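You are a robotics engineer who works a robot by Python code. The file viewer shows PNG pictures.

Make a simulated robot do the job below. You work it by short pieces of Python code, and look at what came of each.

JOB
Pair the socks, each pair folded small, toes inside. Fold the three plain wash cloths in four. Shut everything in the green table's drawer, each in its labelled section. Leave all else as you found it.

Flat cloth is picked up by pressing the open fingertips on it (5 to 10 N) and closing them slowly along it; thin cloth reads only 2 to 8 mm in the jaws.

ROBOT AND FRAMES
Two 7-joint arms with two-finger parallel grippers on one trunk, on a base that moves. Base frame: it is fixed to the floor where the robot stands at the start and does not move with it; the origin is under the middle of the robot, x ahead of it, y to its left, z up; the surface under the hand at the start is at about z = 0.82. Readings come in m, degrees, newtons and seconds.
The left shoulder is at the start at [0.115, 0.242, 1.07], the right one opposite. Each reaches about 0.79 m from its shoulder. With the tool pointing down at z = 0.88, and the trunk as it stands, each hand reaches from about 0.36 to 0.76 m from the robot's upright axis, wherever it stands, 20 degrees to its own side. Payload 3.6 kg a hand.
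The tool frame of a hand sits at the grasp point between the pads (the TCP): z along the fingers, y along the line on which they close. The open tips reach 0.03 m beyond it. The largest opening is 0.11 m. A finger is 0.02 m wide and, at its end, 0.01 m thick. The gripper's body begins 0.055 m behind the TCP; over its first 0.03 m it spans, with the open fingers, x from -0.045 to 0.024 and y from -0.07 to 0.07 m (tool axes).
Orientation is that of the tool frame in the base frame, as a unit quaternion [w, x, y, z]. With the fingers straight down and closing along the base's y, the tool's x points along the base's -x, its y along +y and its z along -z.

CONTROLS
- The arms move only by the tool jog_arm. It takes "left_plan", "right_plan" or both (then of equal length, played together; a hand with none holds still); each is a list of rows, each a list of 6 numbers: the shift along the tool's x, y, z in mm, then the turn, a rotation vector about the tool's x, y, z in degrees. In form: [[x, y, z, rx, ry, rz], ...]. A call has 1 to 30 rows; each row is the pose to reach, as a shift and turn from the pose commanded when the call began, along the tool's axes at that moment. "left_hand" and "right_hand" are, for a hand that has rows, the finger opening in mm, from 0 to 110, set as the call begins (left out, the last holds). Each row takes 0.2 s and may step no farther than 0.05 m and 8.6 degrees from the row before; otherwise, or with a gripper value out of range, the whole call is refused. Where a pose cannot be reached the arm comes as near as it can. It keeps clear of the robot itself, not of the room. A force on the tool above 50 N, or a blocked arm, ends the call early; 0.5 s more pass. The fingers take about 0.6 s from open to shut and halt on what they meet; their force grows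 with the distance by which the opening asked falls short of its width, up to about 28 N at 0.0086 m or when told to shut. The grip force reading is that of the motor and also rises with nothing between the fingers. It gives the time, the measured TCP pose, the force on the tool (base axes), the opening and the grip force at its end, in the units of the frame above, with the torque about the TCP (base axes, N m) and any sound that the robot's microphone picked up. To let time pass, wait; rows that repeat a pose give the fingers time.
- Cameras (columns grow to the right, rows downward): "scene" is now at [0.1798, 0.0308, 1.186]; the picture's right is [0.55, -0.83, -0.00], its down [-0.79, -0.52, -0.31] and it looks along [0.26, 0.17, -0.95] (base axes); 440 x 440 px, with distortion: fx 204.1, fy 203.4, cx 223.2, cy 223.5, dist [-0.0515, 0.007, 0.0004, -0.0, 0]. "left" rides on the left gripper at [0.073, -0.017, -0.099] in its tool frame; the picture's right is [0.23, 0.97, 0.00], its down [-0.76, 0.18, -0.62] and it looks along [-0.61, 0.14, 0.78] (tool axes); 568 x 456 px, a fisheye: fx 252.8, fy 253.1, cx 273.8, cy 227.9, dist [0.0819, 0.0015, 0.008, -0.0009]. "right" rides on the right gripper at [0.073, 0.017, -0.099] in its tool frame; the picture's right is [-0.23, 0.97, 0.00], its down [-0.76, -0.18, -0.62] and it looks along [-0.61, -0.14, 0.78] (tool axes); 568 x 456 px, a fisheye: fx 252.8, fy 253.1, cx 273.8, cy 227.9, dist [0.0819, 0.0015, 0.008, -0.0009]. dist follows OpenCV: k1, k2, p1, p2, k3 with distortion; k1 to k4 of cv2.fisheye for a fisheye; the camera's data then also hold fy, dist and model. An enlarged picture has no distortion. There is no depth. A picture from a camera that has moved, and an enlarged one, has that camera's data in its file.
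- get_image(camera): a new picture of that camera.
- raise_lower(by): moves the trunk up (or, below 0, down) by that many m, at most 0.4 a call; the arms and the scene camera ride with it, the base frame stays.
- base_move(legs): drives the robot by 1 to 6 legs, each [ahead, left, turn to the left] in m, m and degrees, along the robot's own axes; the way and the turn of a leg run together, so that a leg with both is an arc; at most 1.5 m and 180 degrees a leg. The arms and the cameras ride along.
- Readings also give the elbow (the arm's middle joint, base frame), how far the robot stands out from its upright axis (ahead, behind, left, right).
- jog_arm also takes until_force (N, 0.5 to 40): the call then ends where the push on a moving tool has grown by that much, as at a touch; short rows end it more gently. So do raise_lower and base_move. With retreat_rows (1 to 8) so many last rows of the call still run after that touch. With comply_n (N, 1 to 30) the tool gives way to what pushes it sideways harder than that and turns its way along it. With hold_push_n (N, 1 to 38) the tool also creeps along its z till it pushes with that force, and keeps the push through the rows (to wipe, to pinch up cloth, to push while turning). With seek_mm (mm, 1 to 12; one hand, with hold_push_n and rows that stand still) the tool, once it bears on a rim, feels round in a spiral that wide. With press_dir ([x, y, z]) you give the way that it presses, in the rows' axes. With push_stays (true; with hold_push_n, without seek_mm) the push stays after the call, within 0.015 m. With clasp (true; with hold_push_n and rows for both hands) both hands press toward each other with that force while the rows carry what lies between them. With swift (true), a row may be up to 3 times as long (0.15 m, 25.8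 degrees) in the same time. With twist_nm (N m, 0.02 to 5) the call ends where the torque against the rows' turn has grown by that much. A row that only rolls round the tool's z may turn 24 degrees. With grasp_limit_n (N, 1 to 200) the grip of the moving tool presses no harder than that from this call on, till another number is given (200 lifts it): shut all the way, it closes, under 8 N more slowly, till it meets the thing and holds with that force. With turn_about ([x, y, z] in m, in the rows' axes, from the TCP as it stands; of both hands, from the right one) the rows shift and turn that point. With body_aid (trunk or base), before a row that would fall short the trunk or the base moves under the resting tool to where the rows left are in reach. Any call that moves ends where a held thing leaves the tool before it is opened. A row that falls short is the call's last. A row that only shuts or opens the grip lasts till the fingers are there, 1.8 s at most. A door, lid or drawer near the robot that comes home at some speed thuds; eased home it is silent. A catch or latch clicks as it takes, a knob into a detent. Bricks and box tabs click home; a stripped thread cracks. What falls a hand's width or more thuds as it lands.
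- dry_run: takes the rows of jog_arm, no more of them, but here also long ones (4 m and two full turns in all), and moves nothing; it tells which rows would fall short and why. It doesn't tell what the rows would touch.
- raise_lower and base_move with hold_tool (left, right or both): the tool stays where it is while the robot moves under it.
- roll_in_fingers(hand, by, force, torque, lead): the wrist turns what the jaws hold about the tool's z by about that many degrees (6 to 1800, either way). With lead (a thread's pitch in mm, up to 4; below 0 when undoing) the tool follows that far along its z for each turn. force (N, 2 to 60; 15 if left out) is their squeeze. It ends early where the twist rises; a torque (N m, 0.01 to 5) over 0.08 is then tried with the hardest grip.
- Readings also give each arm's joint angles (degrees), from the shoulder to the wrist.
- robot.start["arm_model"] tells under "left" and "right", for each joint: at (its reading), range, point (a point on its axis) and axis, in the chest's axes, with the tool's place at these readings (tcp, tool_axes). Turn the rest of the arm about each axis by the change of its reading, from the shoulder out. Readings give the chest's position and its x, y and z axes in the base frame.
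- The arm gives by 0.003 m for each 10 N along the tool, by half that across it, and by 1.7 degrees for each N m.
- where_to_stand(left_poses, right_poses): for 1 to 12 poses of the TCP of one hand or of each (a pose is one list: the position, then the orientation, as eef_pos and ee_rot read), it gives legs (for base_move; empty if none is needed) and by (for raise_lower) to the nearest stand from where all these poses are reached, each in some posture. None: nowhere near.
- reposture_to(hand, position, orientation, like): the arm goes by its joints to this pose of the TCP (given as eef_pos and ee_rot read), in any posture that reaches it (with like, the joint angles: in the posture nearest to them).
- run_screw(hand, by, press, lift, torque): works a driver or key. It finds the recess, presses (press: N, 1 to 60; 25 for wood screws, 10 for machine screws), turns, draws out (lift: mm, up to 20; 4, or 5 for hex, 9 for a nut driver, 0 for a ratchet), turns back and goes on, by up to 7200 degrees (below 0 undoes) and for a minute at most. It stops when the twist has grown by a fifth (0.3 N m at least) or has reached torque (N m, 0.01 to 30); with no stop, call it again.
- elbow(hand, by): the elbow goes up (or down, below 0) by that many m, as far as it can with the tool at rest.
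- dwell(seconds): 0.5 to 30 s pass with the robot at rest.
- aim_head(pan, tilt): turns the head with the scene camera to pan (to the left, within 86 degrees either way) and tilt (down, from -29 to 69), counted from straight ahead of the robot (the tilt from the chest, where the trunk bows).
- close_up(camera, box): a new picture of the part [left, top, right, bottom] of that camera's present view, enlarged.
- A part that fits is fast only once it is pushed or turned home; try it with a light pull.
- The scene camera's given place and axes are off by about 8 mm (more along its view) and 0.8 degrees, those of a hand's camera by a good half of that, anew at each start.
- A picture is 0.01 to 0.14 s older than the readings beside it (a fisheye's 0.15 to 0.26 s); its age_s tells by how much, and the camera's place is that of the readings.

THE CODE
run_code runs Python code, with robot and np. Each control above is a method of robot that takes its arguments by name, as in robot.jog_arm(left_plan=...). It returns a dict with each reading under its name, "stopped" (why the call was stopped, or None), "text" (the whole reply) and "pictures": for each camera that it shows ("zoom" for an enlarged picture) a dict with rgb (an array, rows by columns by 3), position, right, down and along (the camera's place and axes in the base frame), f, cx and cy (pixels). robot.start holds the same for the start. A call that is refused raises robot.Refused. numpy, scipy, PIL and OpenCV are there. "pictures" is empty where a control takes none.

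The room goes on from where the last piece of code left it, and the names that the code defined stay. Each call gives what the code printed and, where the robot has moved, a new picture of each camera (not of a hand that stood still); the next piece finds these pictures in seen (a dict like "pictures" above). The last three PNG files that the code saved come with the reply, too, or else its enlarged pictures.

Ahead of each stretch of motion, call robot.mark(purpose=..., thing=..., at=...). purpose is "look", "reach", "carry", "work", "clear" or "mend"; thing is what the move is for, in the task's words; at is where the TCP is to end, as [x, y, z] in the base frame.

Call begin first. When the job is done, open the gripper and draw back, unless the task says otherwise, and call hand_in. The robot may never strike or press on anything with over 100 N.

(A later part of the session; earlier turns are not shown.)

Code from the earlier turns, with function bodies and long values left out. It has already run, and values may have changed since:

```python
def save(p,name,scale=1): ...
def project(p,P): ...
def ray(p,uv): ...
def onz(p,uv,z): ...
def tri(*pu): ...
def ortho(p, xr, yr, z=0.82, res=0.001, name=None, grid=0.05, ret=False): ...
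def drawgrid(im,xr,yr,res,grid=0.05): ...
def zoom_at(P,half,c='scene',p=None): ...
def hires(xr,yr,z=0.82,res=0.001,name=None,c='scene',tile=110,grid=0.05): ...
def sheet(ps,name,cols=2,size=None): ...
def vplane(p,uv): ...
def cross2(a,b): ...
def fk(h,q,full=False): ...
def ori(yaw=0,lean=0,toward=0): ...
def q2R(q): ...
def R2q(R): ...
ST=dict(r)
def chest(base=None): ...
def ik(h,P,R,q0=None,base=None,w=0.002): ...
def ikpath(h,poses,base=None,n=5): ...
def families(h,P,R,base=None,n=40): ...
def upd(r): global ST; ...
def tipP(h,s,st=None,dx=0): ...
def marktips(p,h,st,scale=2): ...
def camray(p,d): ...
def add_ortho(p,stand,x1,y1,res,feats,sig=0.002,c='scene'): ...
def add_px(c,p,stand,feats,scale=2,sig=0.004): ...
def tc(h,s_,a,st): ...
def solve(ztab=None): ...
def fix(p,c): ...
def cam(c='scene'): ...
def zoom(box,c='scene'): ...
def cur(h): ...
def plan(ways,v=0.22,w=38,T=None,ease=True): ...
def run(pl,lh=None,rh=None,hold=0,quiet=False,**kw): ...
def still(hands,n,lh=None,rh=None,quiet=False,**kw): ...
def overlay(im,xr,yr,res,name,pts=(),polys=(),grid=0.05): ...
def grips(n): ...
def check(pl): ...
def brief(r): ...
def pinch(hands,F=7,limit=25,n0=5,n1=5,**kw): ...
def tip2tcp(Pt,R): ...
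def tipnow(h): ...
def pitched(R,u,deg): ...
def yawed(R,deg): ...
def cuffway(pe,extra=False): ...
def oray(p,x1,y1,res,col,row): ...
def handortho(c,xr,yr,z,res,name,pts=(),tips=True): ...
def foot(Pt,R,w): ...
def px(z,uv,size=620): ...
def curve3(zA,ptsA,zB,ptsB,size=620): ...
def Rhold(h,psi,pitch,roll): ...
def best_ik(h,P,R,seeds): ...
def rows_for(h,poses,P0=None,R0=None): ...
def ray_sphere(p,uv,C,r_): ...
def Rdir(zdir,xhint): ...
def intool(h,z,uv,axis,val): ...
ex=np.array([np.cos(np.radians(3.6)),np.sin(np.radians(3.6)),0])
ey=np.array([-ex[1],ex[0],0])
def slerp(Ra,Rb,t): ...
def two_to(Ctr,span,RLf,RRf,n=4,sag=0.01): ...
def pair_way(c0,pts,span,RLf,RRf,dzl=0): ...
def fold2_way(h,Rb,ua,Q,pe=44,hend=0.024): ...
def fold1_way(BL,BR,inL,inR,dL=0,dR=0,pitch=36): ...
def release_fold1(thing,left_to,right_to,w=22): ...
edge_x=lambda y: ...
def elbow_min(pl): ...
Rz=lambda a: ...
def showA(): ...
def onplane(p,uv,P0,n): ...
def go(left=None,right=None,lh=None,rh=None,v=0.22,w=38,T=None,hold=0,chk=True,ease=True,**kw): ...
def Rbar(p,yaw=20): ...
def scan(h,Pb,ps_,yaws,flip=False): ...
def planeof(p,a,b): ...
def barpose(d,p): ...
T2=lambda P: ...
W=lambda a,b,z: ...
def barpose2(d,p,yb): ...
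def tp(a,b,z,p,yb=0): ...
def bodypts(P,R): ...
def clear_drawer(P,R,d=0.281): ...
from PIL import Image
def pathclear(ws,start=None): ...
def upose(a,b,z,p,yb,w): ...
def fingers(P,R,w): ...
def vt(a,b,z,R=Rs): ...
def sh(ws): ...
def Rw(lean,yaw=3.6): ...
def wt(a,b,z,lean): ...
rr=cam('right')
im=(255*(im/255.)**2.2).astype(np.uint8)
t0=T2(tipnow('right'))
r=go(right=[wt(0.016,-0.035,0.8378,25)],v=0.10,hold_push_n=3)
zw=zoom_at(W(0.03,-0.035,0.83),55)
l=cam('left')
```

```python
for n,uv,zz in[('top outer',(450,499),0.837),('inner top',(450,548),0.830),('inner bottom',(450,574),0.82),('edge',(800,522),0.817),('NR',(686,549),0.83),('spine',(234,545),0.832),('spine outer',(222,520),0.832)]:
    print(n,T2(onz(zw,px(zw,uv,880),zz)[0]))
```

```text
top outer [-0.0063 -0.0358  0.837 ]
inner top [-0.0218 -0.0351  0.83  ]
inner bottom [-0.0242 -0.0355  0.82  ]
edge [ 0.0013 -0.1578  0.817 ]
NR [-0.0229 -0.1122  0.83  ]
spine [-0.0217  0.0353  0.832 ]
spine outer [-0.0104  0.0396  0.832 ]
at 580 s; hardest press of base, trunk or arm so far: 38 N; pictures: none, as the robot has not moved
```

```python
P,R=cur('right')
r=run({'right':[(P+[0,0,0.0085],R)]})
print(T2(tipnow('right')))
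F=ST['right_force'][2]
if 1<F<12:
    P,R=cur('right');r=go(right=[(P-ex*0.016,R)],v=0.05);print(T2(tipnow('right')))
zw=zoom_at(W(0.03,-0.035,0.83),55);Image.fromarray(zw['rgb']).resize((880,880),Image.LANCZOS).save('w.png')
```

```text
t=580.7 
 L P[0.0763, 0.2309, 0.8643] F[-0.1, 0.2, -0.2] w0.1079 g0.2 q[128, 18, -116, 123, 114, -73, 31] el[0.05, 0.5, 1.18]
 R P[0.2851, 0.1465, 0.8613] F[4.6, 0.2, 11.2] w0.0556 g0.1 q[100, 19, -91, 91, -148, 96, 46] el[0.1, -0.13, 1.05]
 hardest press of base, trunk or arm so far: 38 N
[ 0.0258 -0.035   0.8343]
t=582.1 
 L P[0.0762, 0.2307, 0.8644] F[-0.1, 0.1, -0.3] w0.1079 g0.1 q[128, 18, -116, 123, 114, -73, 31] el[0.05, 0.5, 1.18]
 R P[0.2687, 0.1461, 0.8606] F[0.8, -0.3, 9.9] w0.0556 g0.1 q[103, 20, -94, 95, -146, 95, 50] el[0.1, -0.13, 1.06]
 hardest press of base, trunk or arm so far: 38 N
[ 0.0093 -0.0343  0.8335]
at 582 s; hardest press of base, trunk or arm so far: 38 N; pictures: scene, right, w.png
```

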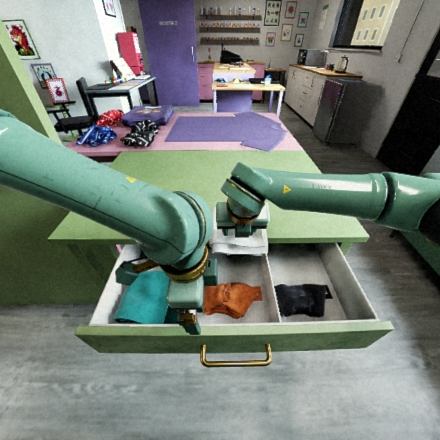

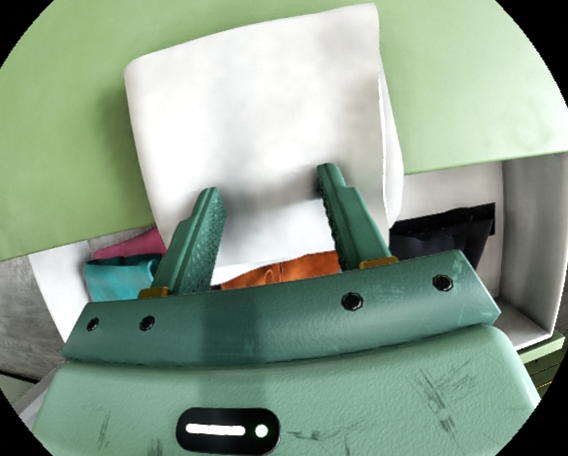

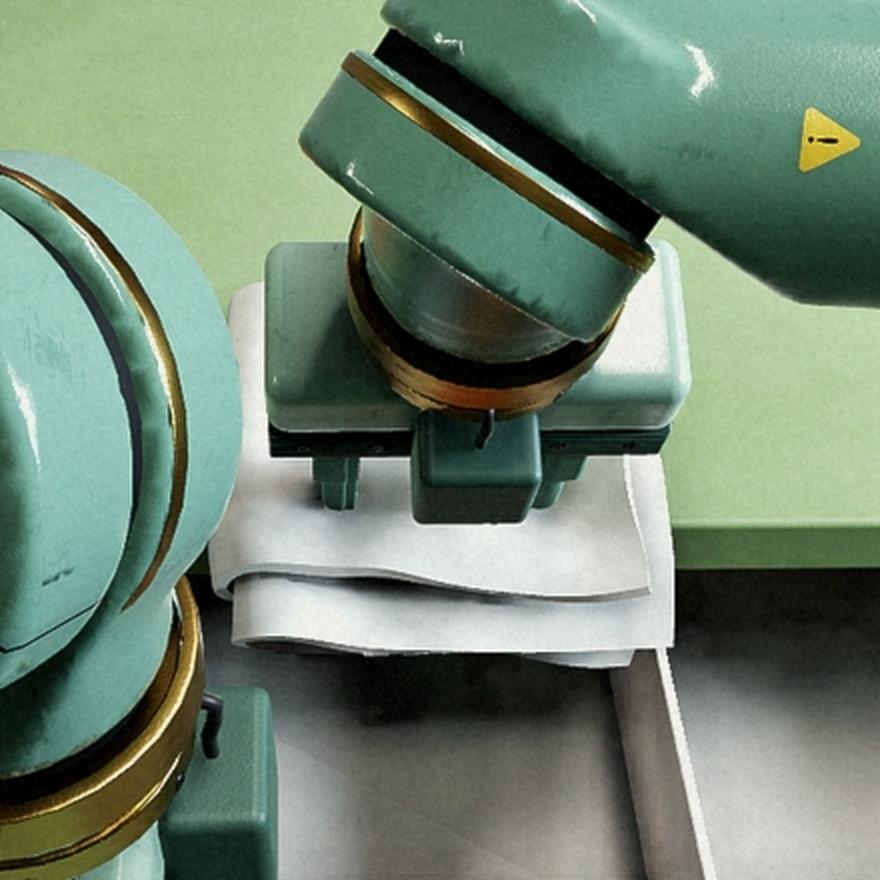

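```python
P,R=cur('right')
robot.mark(purpose='clear',thing='white wash cloth',at=[float(x) for x in wt(-0.02,-0.33,0.93,15)[0]])
wr=[(P+[0,0,0.05],R),wt(0.0,-0.16,0.92,20),wt(-0.01,-0.28,0.93,17),wt(-0.02,-0.33,0.93,15)]
P0,R0=cur('left')
wl=[(P0,R0),tp(-0.16,0.05,0.836,14,-4),tp(-0.10,0.0,0.832,32,-4),tp(-0.055,-0.034,0.822,48,-4)]
w3=[tp(-0.018,-0.035,0.822,52,-4),tp(0.003,-0.035,0.835,54,-4)]
print(pathclear(wl+w3), check(plan({'left':wl+w3,'right':wr})))
r=go(left=wl,right=wr,lh=80,v=0.2,w=35)
zw=zoom_at(W(0.03,-0.035,0.83),55);Image.fromarray(zw['rgb']).resize((880,880),Image.LANCZOS).save('w.png')
l=cam('left');Image.fromarray(l['rgb']).resize((1136,912),Image.LANCZOS).save('l.png')
```

```text
[np.float64(0.114), np.float64(0.08), np.float64(0.055), np.float64(0.07), np.float64(0.071)] True
t=585.2 
 L P[0.1947, 0.1436, 0.8415] F[-0.4, 0.1, -0.4] w0.0798 g0.0 q[122, -5, -125, 108, 72, -84, 65] el[0.07, 0.37, 1.15]
 R P[0.2646, -0.1508, 0.9551] F[0.3, 0.5, -0.4] w0.0561 g0.0 q[116, 61, -92, 99, -124, 102, 6] el[-0.02, -0.32, 1.1]
 hardest press of base, trunk or arm so far: 38 N
at 585 s; hardest press of base, trunk or arm so far: 38 N; pictures: scene, right, left, w.png, l.png
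```

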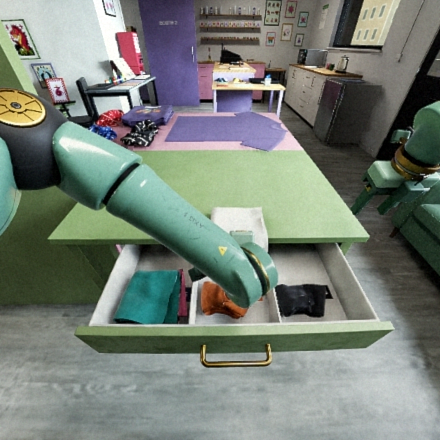

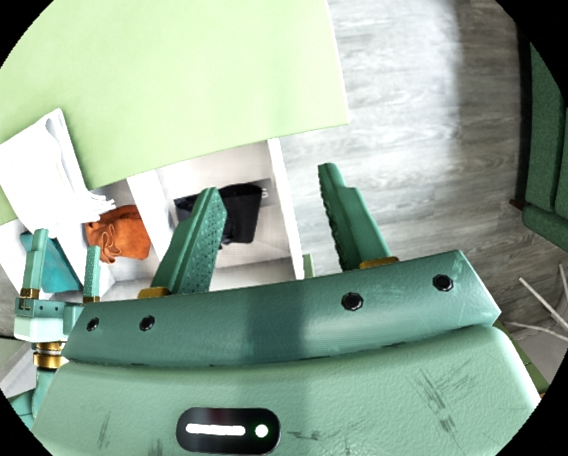

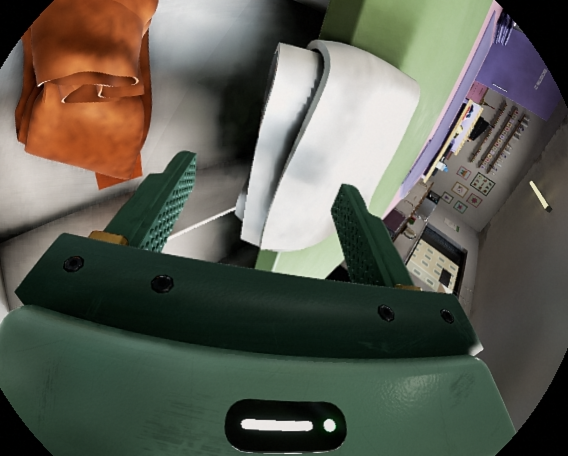

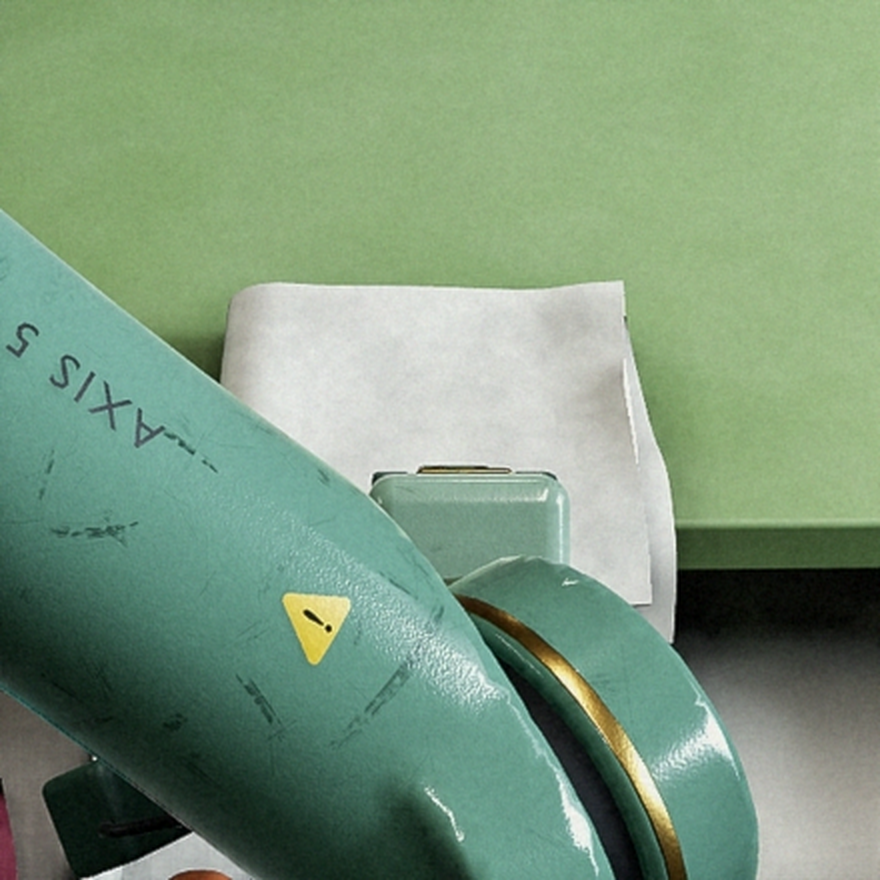

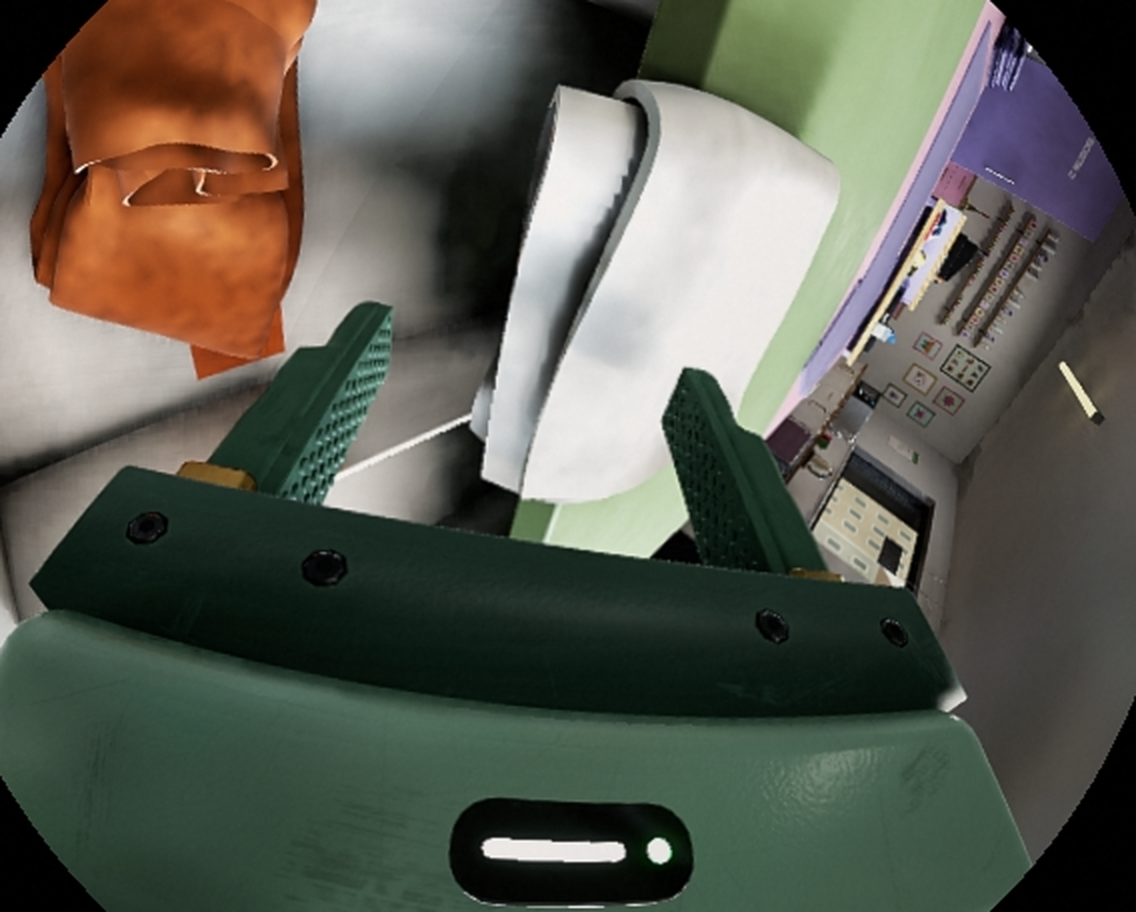

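```python
w3=[tp(-0.018,-0.033,0.821,52,-4),tp(0.003,-0.033,0.835,54,-4)]
robot.mark(purpose='reach',thing='white wash cloth',at=[float(x) for x in w3[-1][0]])
r=go(left=w3,v=0.08,w=30,quiet=True)
r=still(['left'],1,lh=0,grasp_limit_n=22)
zw=zoom_at(W(0.03,-0.035,0.83),55);Image.fromarray(zw['rgb']).resize((880,880),Image.LANCZOS).save('w.png')
l=cam('left');Image.fromarray(l['rgb']).resize((1136,912),Image.LANCZOS).save('l.png')
```

```text
t=589.4 
 L P[0.2516, 0.1486, 0.8533] F[-1.3, -0.5, 3.2] w0.0109 g18.3 q[121, -4, -126, 100, 64, -81, 60] el[0.08, 0.38, 1.14]
 R P[0.2644, -0.1507, 0.955] F[0.2, 0.5, -0.3] w0.0561 g0.0 q[116, 61, -92, 99, -124, 102, 6] el[-0.02, -0.32, 1.1]
 hardest press of base, trunk or arm so far: 38 N
at 589 s; hardest press of base, trunk or arm so far: 38 N; pictures: scene, left, w.png, l.png
```

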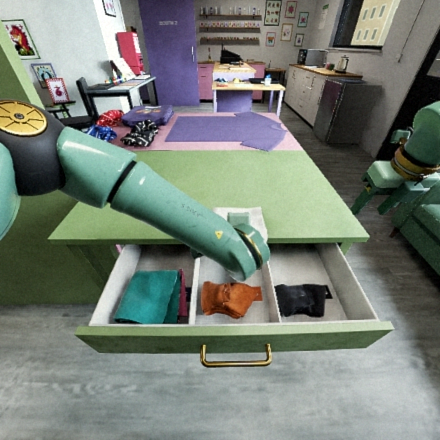

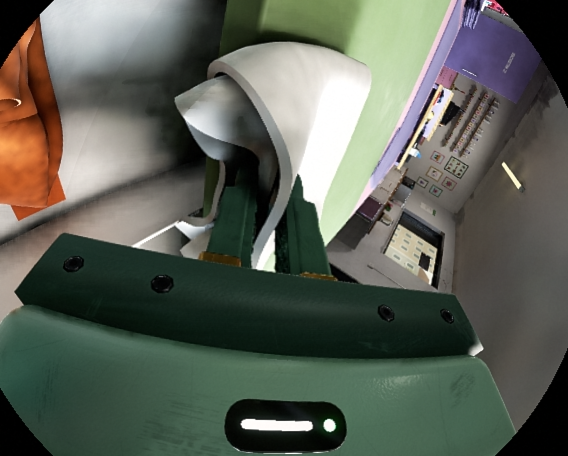

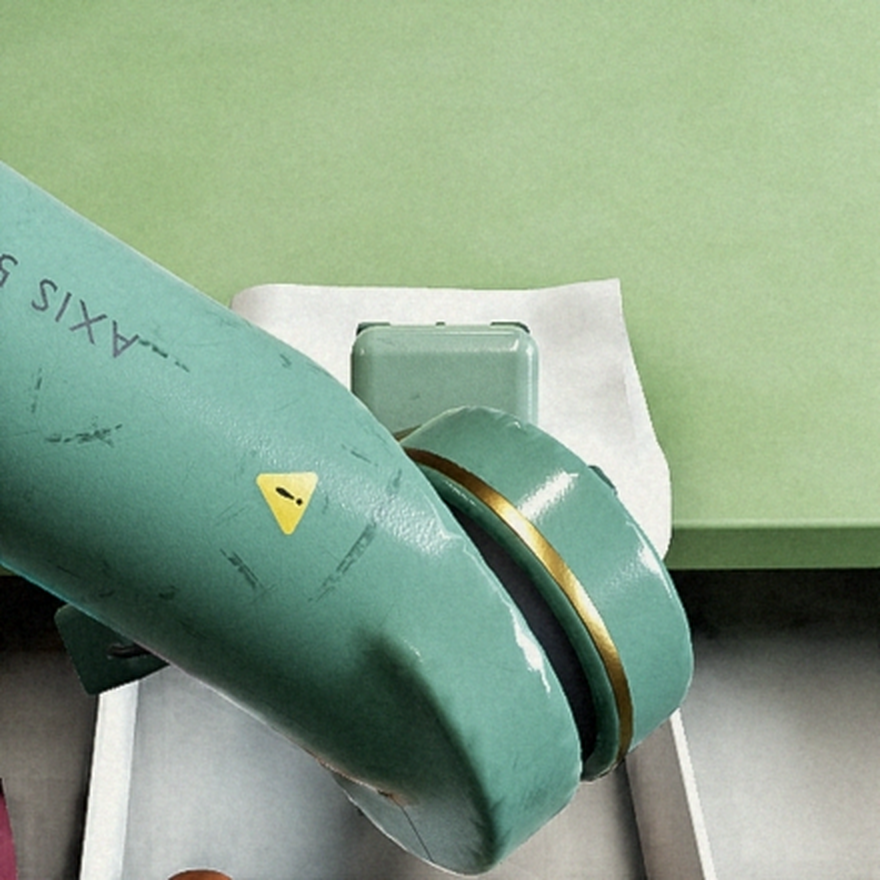

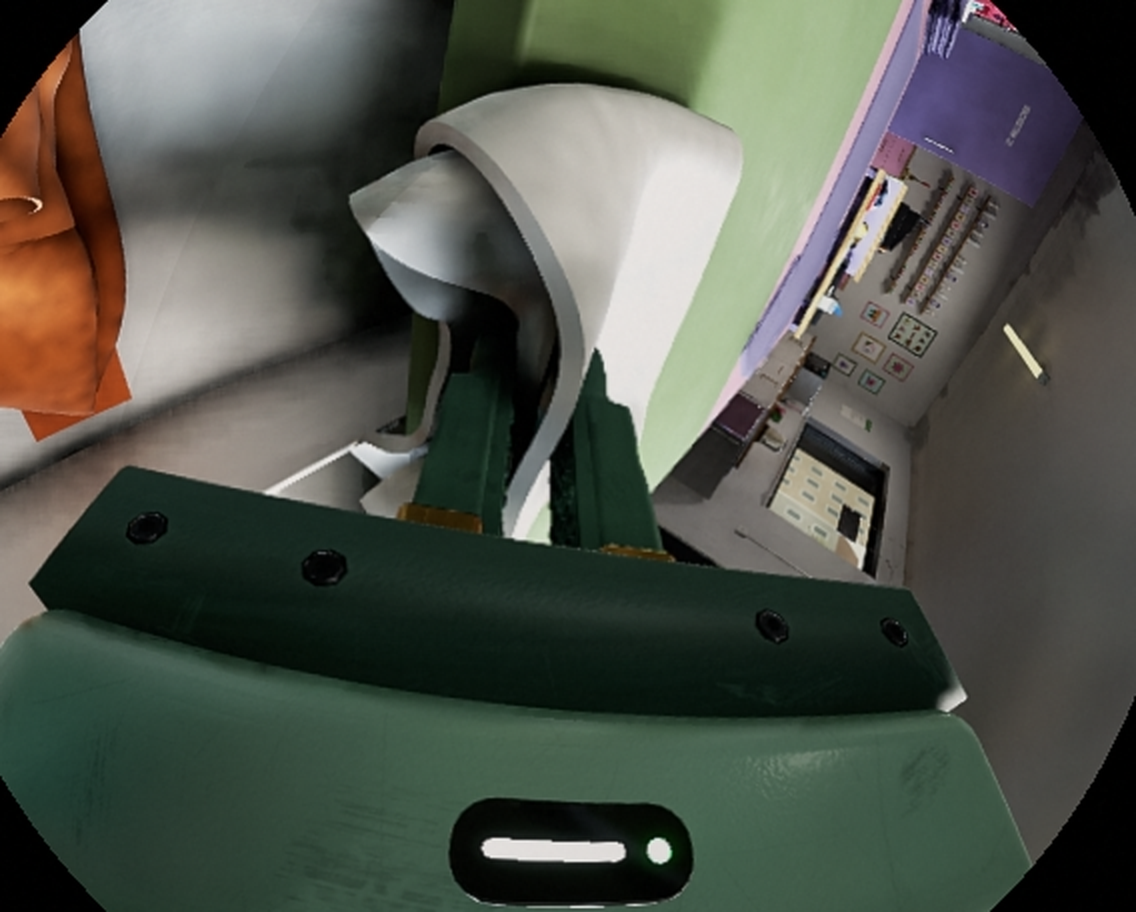

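```python
zl=zoom([160,60,340,280],'left');a=zl['rgb'];Image.fromarray(np.clip(255*(a/255.)**0.55,0,255).astype(np.uint8)).resize((a.shape[1]*2,a.shape[0]*2),Image.LANCZOS).save('l.png')
zr=zoom_at(W(-0.01,-0.05,0.82),55,'right');a=zr['rgb'];Image.fromarray(np.clip(255*(a/255.)**1.6,0,255).astype(np.uint8)).resize((a.shape[1]*2,a.shape[0]*2),Image.LANCZOS).save('r.png')
```

```text
at 589 s; hardest press of base, trunk or arm so far: 38 N; pictures: l.png, r.png
```

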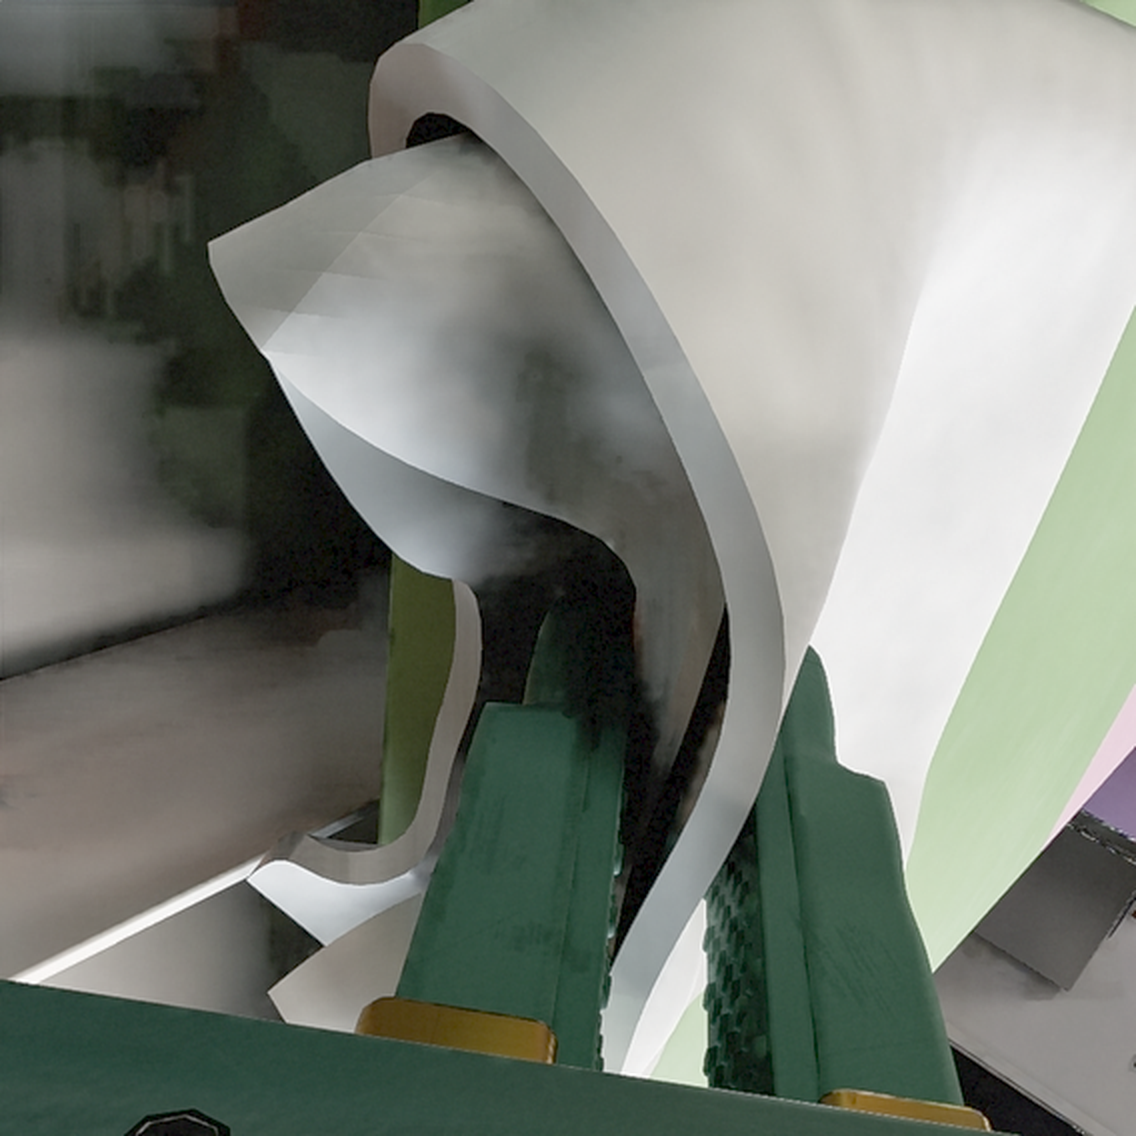

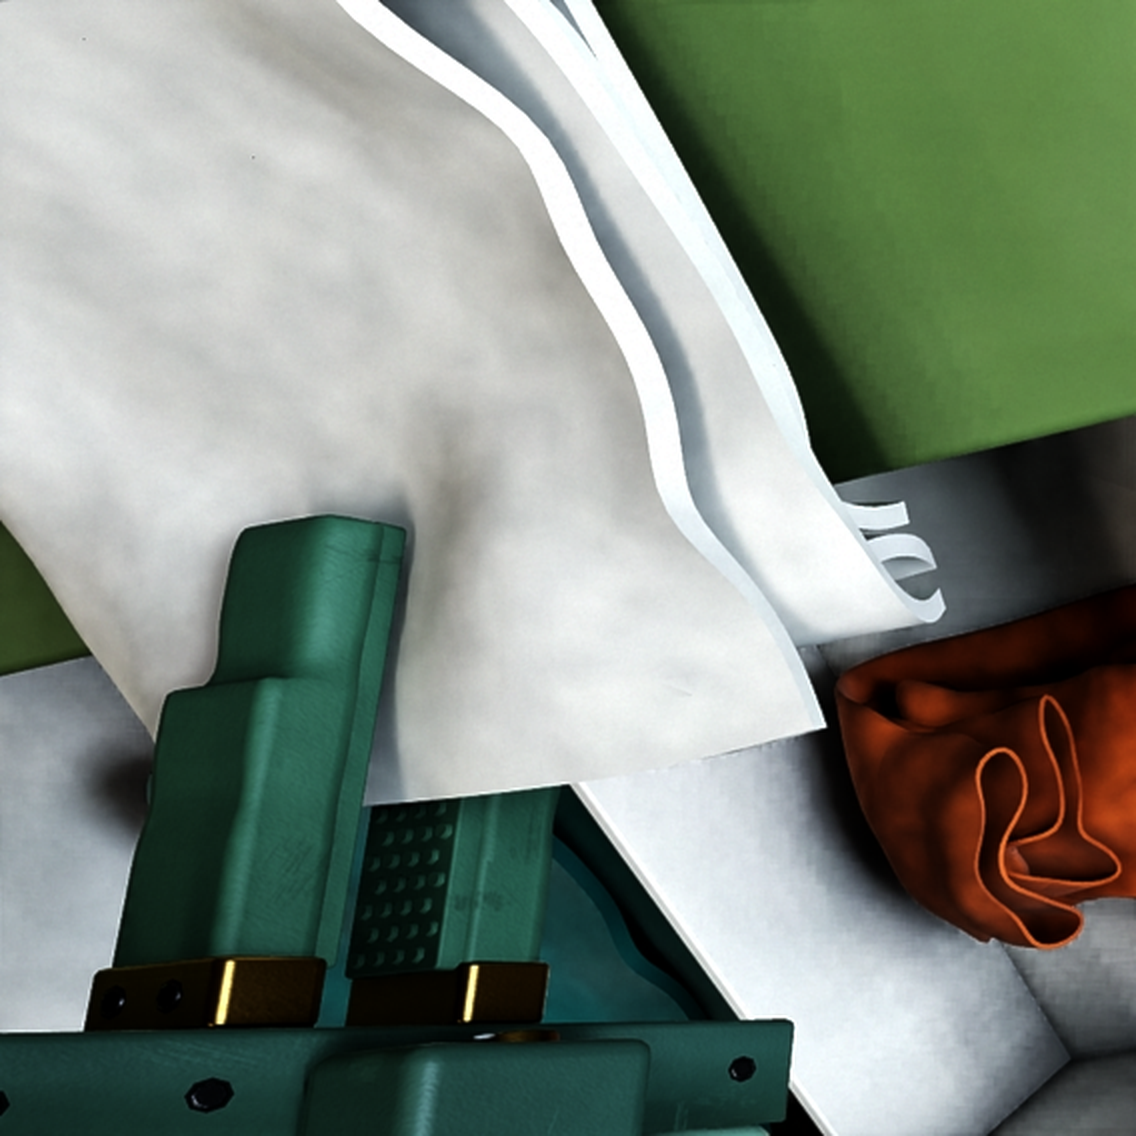

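```python
robot.mark(purpose='mend',thing='white wash cloth',at=[float(x) for x in tp(-0.06,-0.033,0.815,58,-4)[0]])
r=go(left=[tp(-0.003,-0.033,0.838,54,-4)],v=0.04,quiet=True)
still(['left'],1,lh=34,quiet=True)
r=go(left=[tp(-0.035,-0.033,0.852,54,-4),tp(-0.068,-0.033,0.84,56,-4)],v=0.08,quiet=True)
r=go(left=[tp(-0.062,-0.033,0.815,58,-4)],lh=70,v=0.08)
zl=zoom([160,40,400,280],'left');a=zl['rgb'];Image.fromarray(np.clip(255*(a/255.)**0.7,0,255).astype(np.uint8)).resize((a.shape[1]*2,a.shape[0]*2),Image.LANCZOS).save('l.png')
zr=zoom_at(W(-0.01,-0.05,0.82),55,'right');a=zr['rgb'];Image.fromarray(np.clip(255*(a/255.)**1.6,0,255).astype(np.uint8)).resize((a.shape[1]*2,a.shape[0]*2),Image.LANCZOS).save('r.png')
```

```text
t=594.1 
 L P[0.1846, 0.1448, 0.8304] F[0.0, -0.2, -0.1] w0.0699 g0.1 q[116, -7, -127, 111, 66, -101, 78] el[0.08, 0.36, 1.12]
 R P[0.2646, -0.1506, 0.9549] F[0.1, 0.1, -0.1] w0.0561 g0.1 q[116, 61, -92, 99, -124, 102, 6] el[-0.02, -0.32, 1.1]
 hardest press of base, trunk or arm so far: 38 N
at 594 s; hardest press of base, trunk or arm so far: 38 N; pictures: scene, left, l.png, r.png
```

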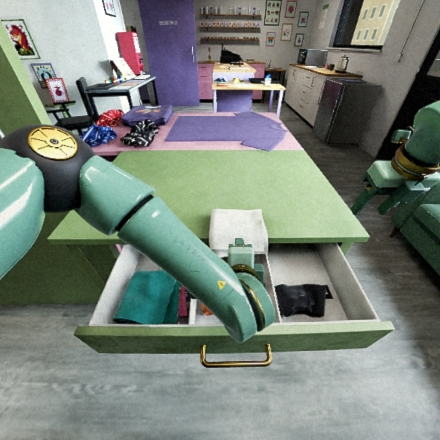

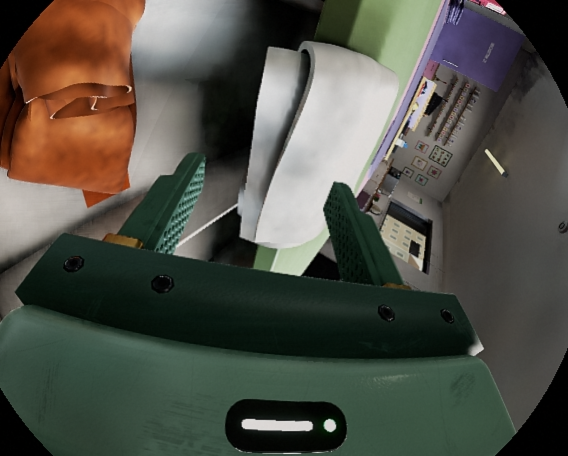

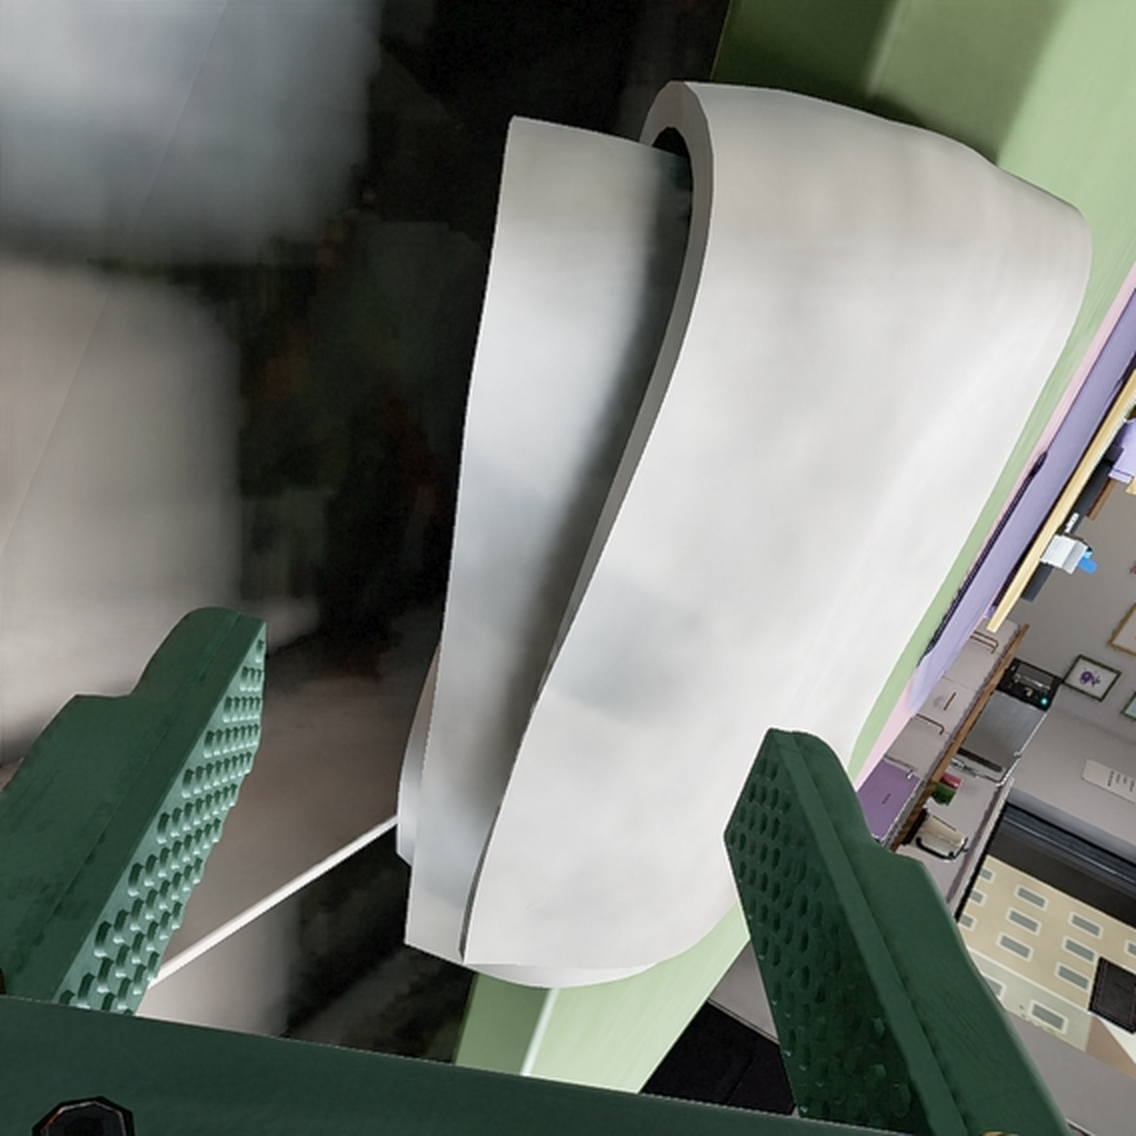

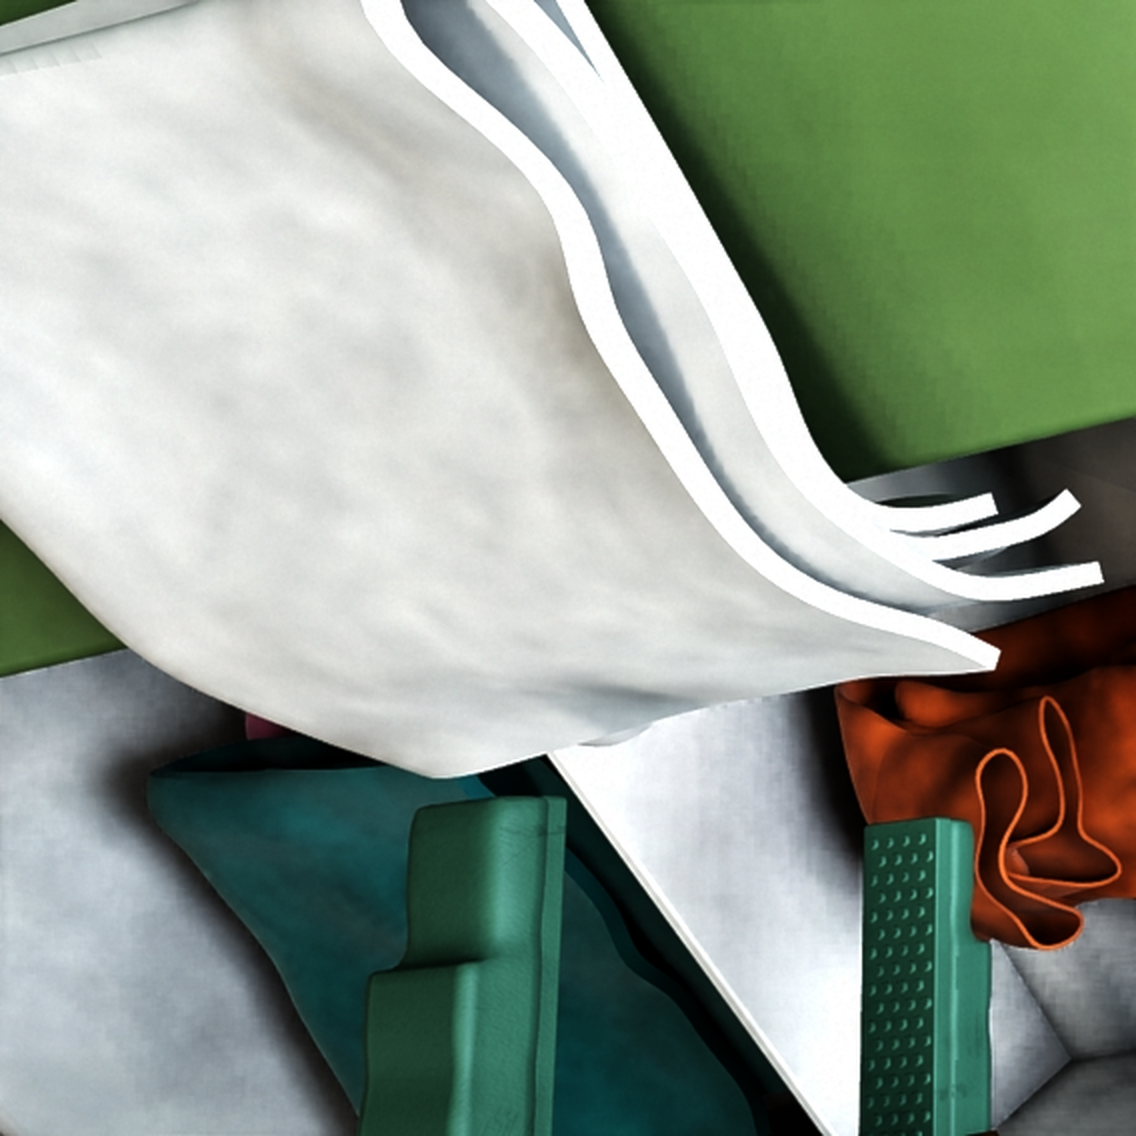

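```python
print(zl['rgb'].shape,zr['rgb'].shape)
for n,a,b in[('top',(465,962),(998,662)),('second',(407,943),(1101,574)),('third',(398,853),(1075,497))]:
    X,e=tri((zl,np.array(a)/2),(zr,np.array(b)/2));print(n,T2(X),np.round(e,4))
X=onplane(zr,np.array((995,503))/2,W(0,-0.10,0.8),ey);print('bottom',T2(np.ravel(X)))
zw=zoom_at(W(0.0,-0.035,0.82),45);Image.fromarray((255*(zw['rgb']/255.)**1.5).astype(np.uint8)).resize((880,880),Image.LANCZOS).save('w.png')
for n,uv,b in[('inner spine',(512,118),0.035),('outer spine',(688,85),0.043),('inner mid',(445,600),-0.03),('outer mid',(570,625),-0.03)]:
    X=onplane(zl,np.array(uv)/2,W(0,b,0.8),ey);print(n,T2(np.ravel(X)))
```

```text
(568, 568, 3) (568, 568, 3)
top [-0.041  -0.099   0.8088] [0.0045 0.0045]
second [-0.0322 -0.1136  0.7896] [0.0054 0.0054]
third [-0.0178 -0.1044  0.7746] [0.0061 0.0061]
bottom [-0.0087 -0.1     0.7954]
inner spine [-0.0729  0.035   0.8043]
outer spine [-0.148   0.043   0.8573]
inner mid [-0.043  -0.03    0.7867]
outer mid [-0.031  -0.03    0.8041]
at 594 s; hardest press of base, trunk or arm so far: 38 N; pictures: w.png
```

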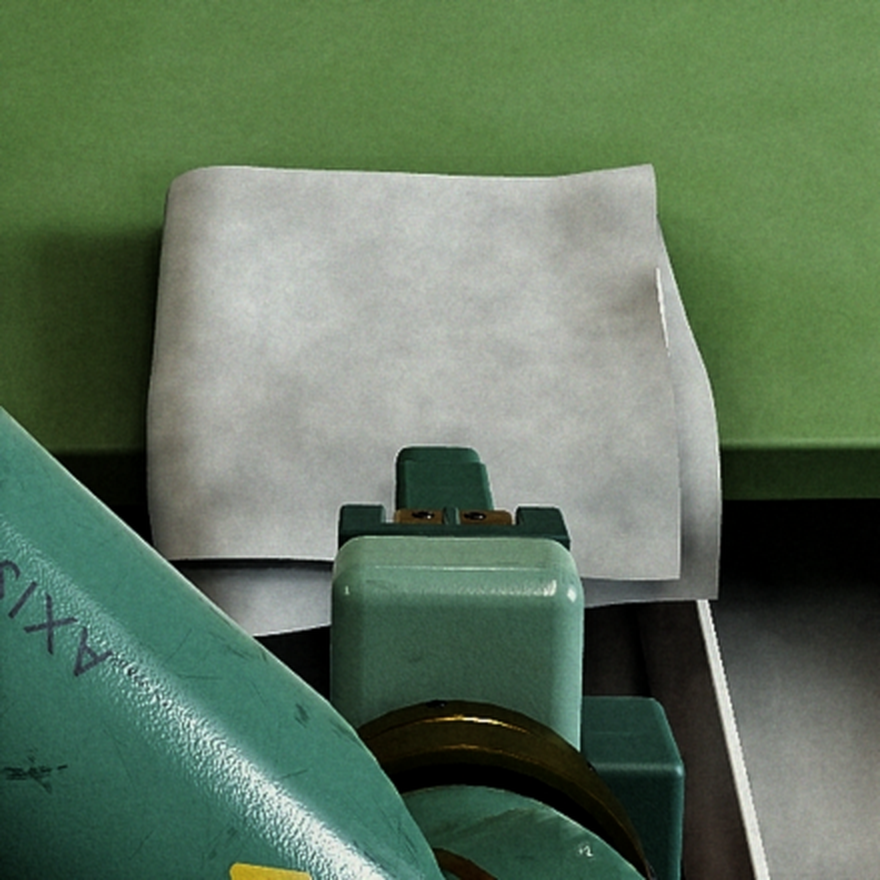

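```python
def cross(pz,uv,pl_,poly):
    poly=np.array(poly,float);best=None
    for i in range(len(poly)-1):
        for t in np.linspace(0,1,40):
            X,e=tri((pz,uv),(pl_,poly[i]+(poly[i+1]-poly[i])*t))
            if best is None or e[0]<best[1]: best=(X,e[0])
    return T2(best[0]),round(best[1],4)
inner=np.array([(512,118),(480,350),(452,560),(430,720),(407,943)])/2
outer=np.array([(688,85),(692,200),(665,330),(610,490),(545,680),(495,820),(465,962)])/2
for uv in[(255,635),(325,626),(590,606),(718,598)]: print('inner',uv,cross(zw,px(zw,uv,880),zl,inner))
for uv in[(175,560),(250,560),(330,563),(590,578),(680,578)]: print('outer',uv,cross(zw,px(zw,uv,880),zl,outer))
print('far edge',T2(onz(zw,px(zw,(420,172),880),0.845)[0]))
```

```text
inner (255, 635) (array([-0.0358,  0.0152,  0.7804]), 0.0001)
inner (325, 626) (array([-0.0316, -0.0045,  0.7785]), 0.0001)
inner (590, 606) (array([-0.0227, -0.08  ,  0.7757]), 0.0002)
inner (718, 598) (array([-0.0224, -0.1163,  0.7782]), 0.0001)
outer (175, 560) (array([-0.0238,  0.037 ,  0.7983]), 0.0)
outer (250, 560) (array([-0.0306,  0.0163,  0.806 ]), 0.0)
outer (330, 563) (array([-0.0307, -0.0053,  0.8047]), 0.0)
outer (590, 578) (array([-0.0335, -0.0761,  0.8008]), 0.0001)
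outer (680, 578) (array([-0.0348, -0.1002,  0.8022]), 0.0001)
far edge [ 0.0881 -0.0353  0.845 ]
at 594 s; hardest press of base, trunk or arm so far: 38 N; pictures: none, as the robot has not moved
```

```python
robot.mark(purpose='mend',thing='white wash cloth',at=[float(x) for x in upose(0.05,-0.033,0.834,28,-4,0.10)[0]])
wa=[upose(-0.02,-0.033,0.862,44,-4,0.10),upose(0.022,-0.033,0.858,28,-4,0.10)]
print([fingers(P,R,0.10) for P,R in wa],pathclear(wa,cur('left')))
r=go(left=wa,lh=100,v=0.09,w=30,quiet=True)
r=go(left=[upose(0.024,-0.033,0.826,28,-4,0.10)],v=0.03,ease=False,until_force=2.5)
P,R=cur('left');print(fingers(P,R,0.10))
r=go(left=[(P+ex*0.026,R)],v=0.04)
zw=zoom_at(W(0.0,-0.035,0.82),45);Image.fromarray((255*(zw['rgb']/255.)**1.5).astype(np.uint8)).resize((880,880),Image.LANCZOS).save('w.png')
zl=zoom([160,40,400,280],'left');a=zl['rgb'];Image.fromarray(np.clip(255*(a/255.)**0.9,0,255).astype(np.uint8)).resize((a.shape[1]*2,a.shape[0]*2),Image.LANCZOS).save('l.png')
zr=zoom_at(W(-0.01,-0.05,0.82),55,'right');a=zr['rgb'];Image.fromarray(np.clip(255*(a/255.)**1.6,0,255).astype(np.uint8)).resize((a.shape[1]*2,a.shape[0]*2),Image.LANCZOS).save('r.png')
```

```text
[[array([-0.0128, -0.033 ,  0.8689]), array([-0.02 , -0.033,  0.862]), array([-0.0919, -0.033 ,  0.7925]), array([-0.0991, -0.033 ,  0.7856])], [array([ 0.0308, -0.033 ,  0.8627]), array([ 0.022, -0.033,  0.858]), array([-0.0663, -0.033 ,  0.8111]), array([-0.0751, -0.033 ,  0.8064])]] [np.float64(0.015), np.float64(0.099)]
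t=598.2 
 L P[0.2376, 0.1473, 0.8346] F[-0.2, -0.6, 1.3] w0.1000 g0.2 q[115, 3, -114, 92, 89, -75, 29] el[0.08, 0.41, 1.11]
 R P[0.2644, -0.1507, 0.9549] F[0.0, 0.1, -0.2] w0.0561 g0.0 q[116, 61, -92, 99, -124, 102, 6] el[-0.02, -0.32, 1.1]
 STOPPED: stopped in row 6 (left hand): the force on the tool changed by as much as was asked; the commanded pose now lies on the row's line, as far along as the tool got
 hardest press of base, trunk or arm so far: 38 N | stopped in row 6 (left hand): the force on the tool changed by as much as was asked; the commanded pose now lies on the row's line, as far along as the tool got
[array([ 0.0324, -0.0331,  0.8365]), array([ 0.0236, -0.0331,  0.8318]), array([-0.0646, -0.0334,  0.7846]), array([-0.0734, -0.0334,  0.7799])]
t=599.5 
 L P[0.2629, 0.1491, 0.8342] F[-1.2, -0.2, 1.8] w0.1000 g0.1 q[113, 2, -113, 86, 90, -73, 23] el[0.08, 0.41, 1.1]
 R P[0.2645, -0.1507, 0.9549] F[0.0, 0.0, -0.3] w0.0561 g0.0 q[116, 61, -92, 99, -124, 102, 6] el[-0.02, -0.32, 1.1]
 hardest press of base, trunk or arm so far: 38 N
at 600 s; hardest press of base, trunk or arm so far: 38 N; pictures: scene, left, w.png, l.png, r.png
```

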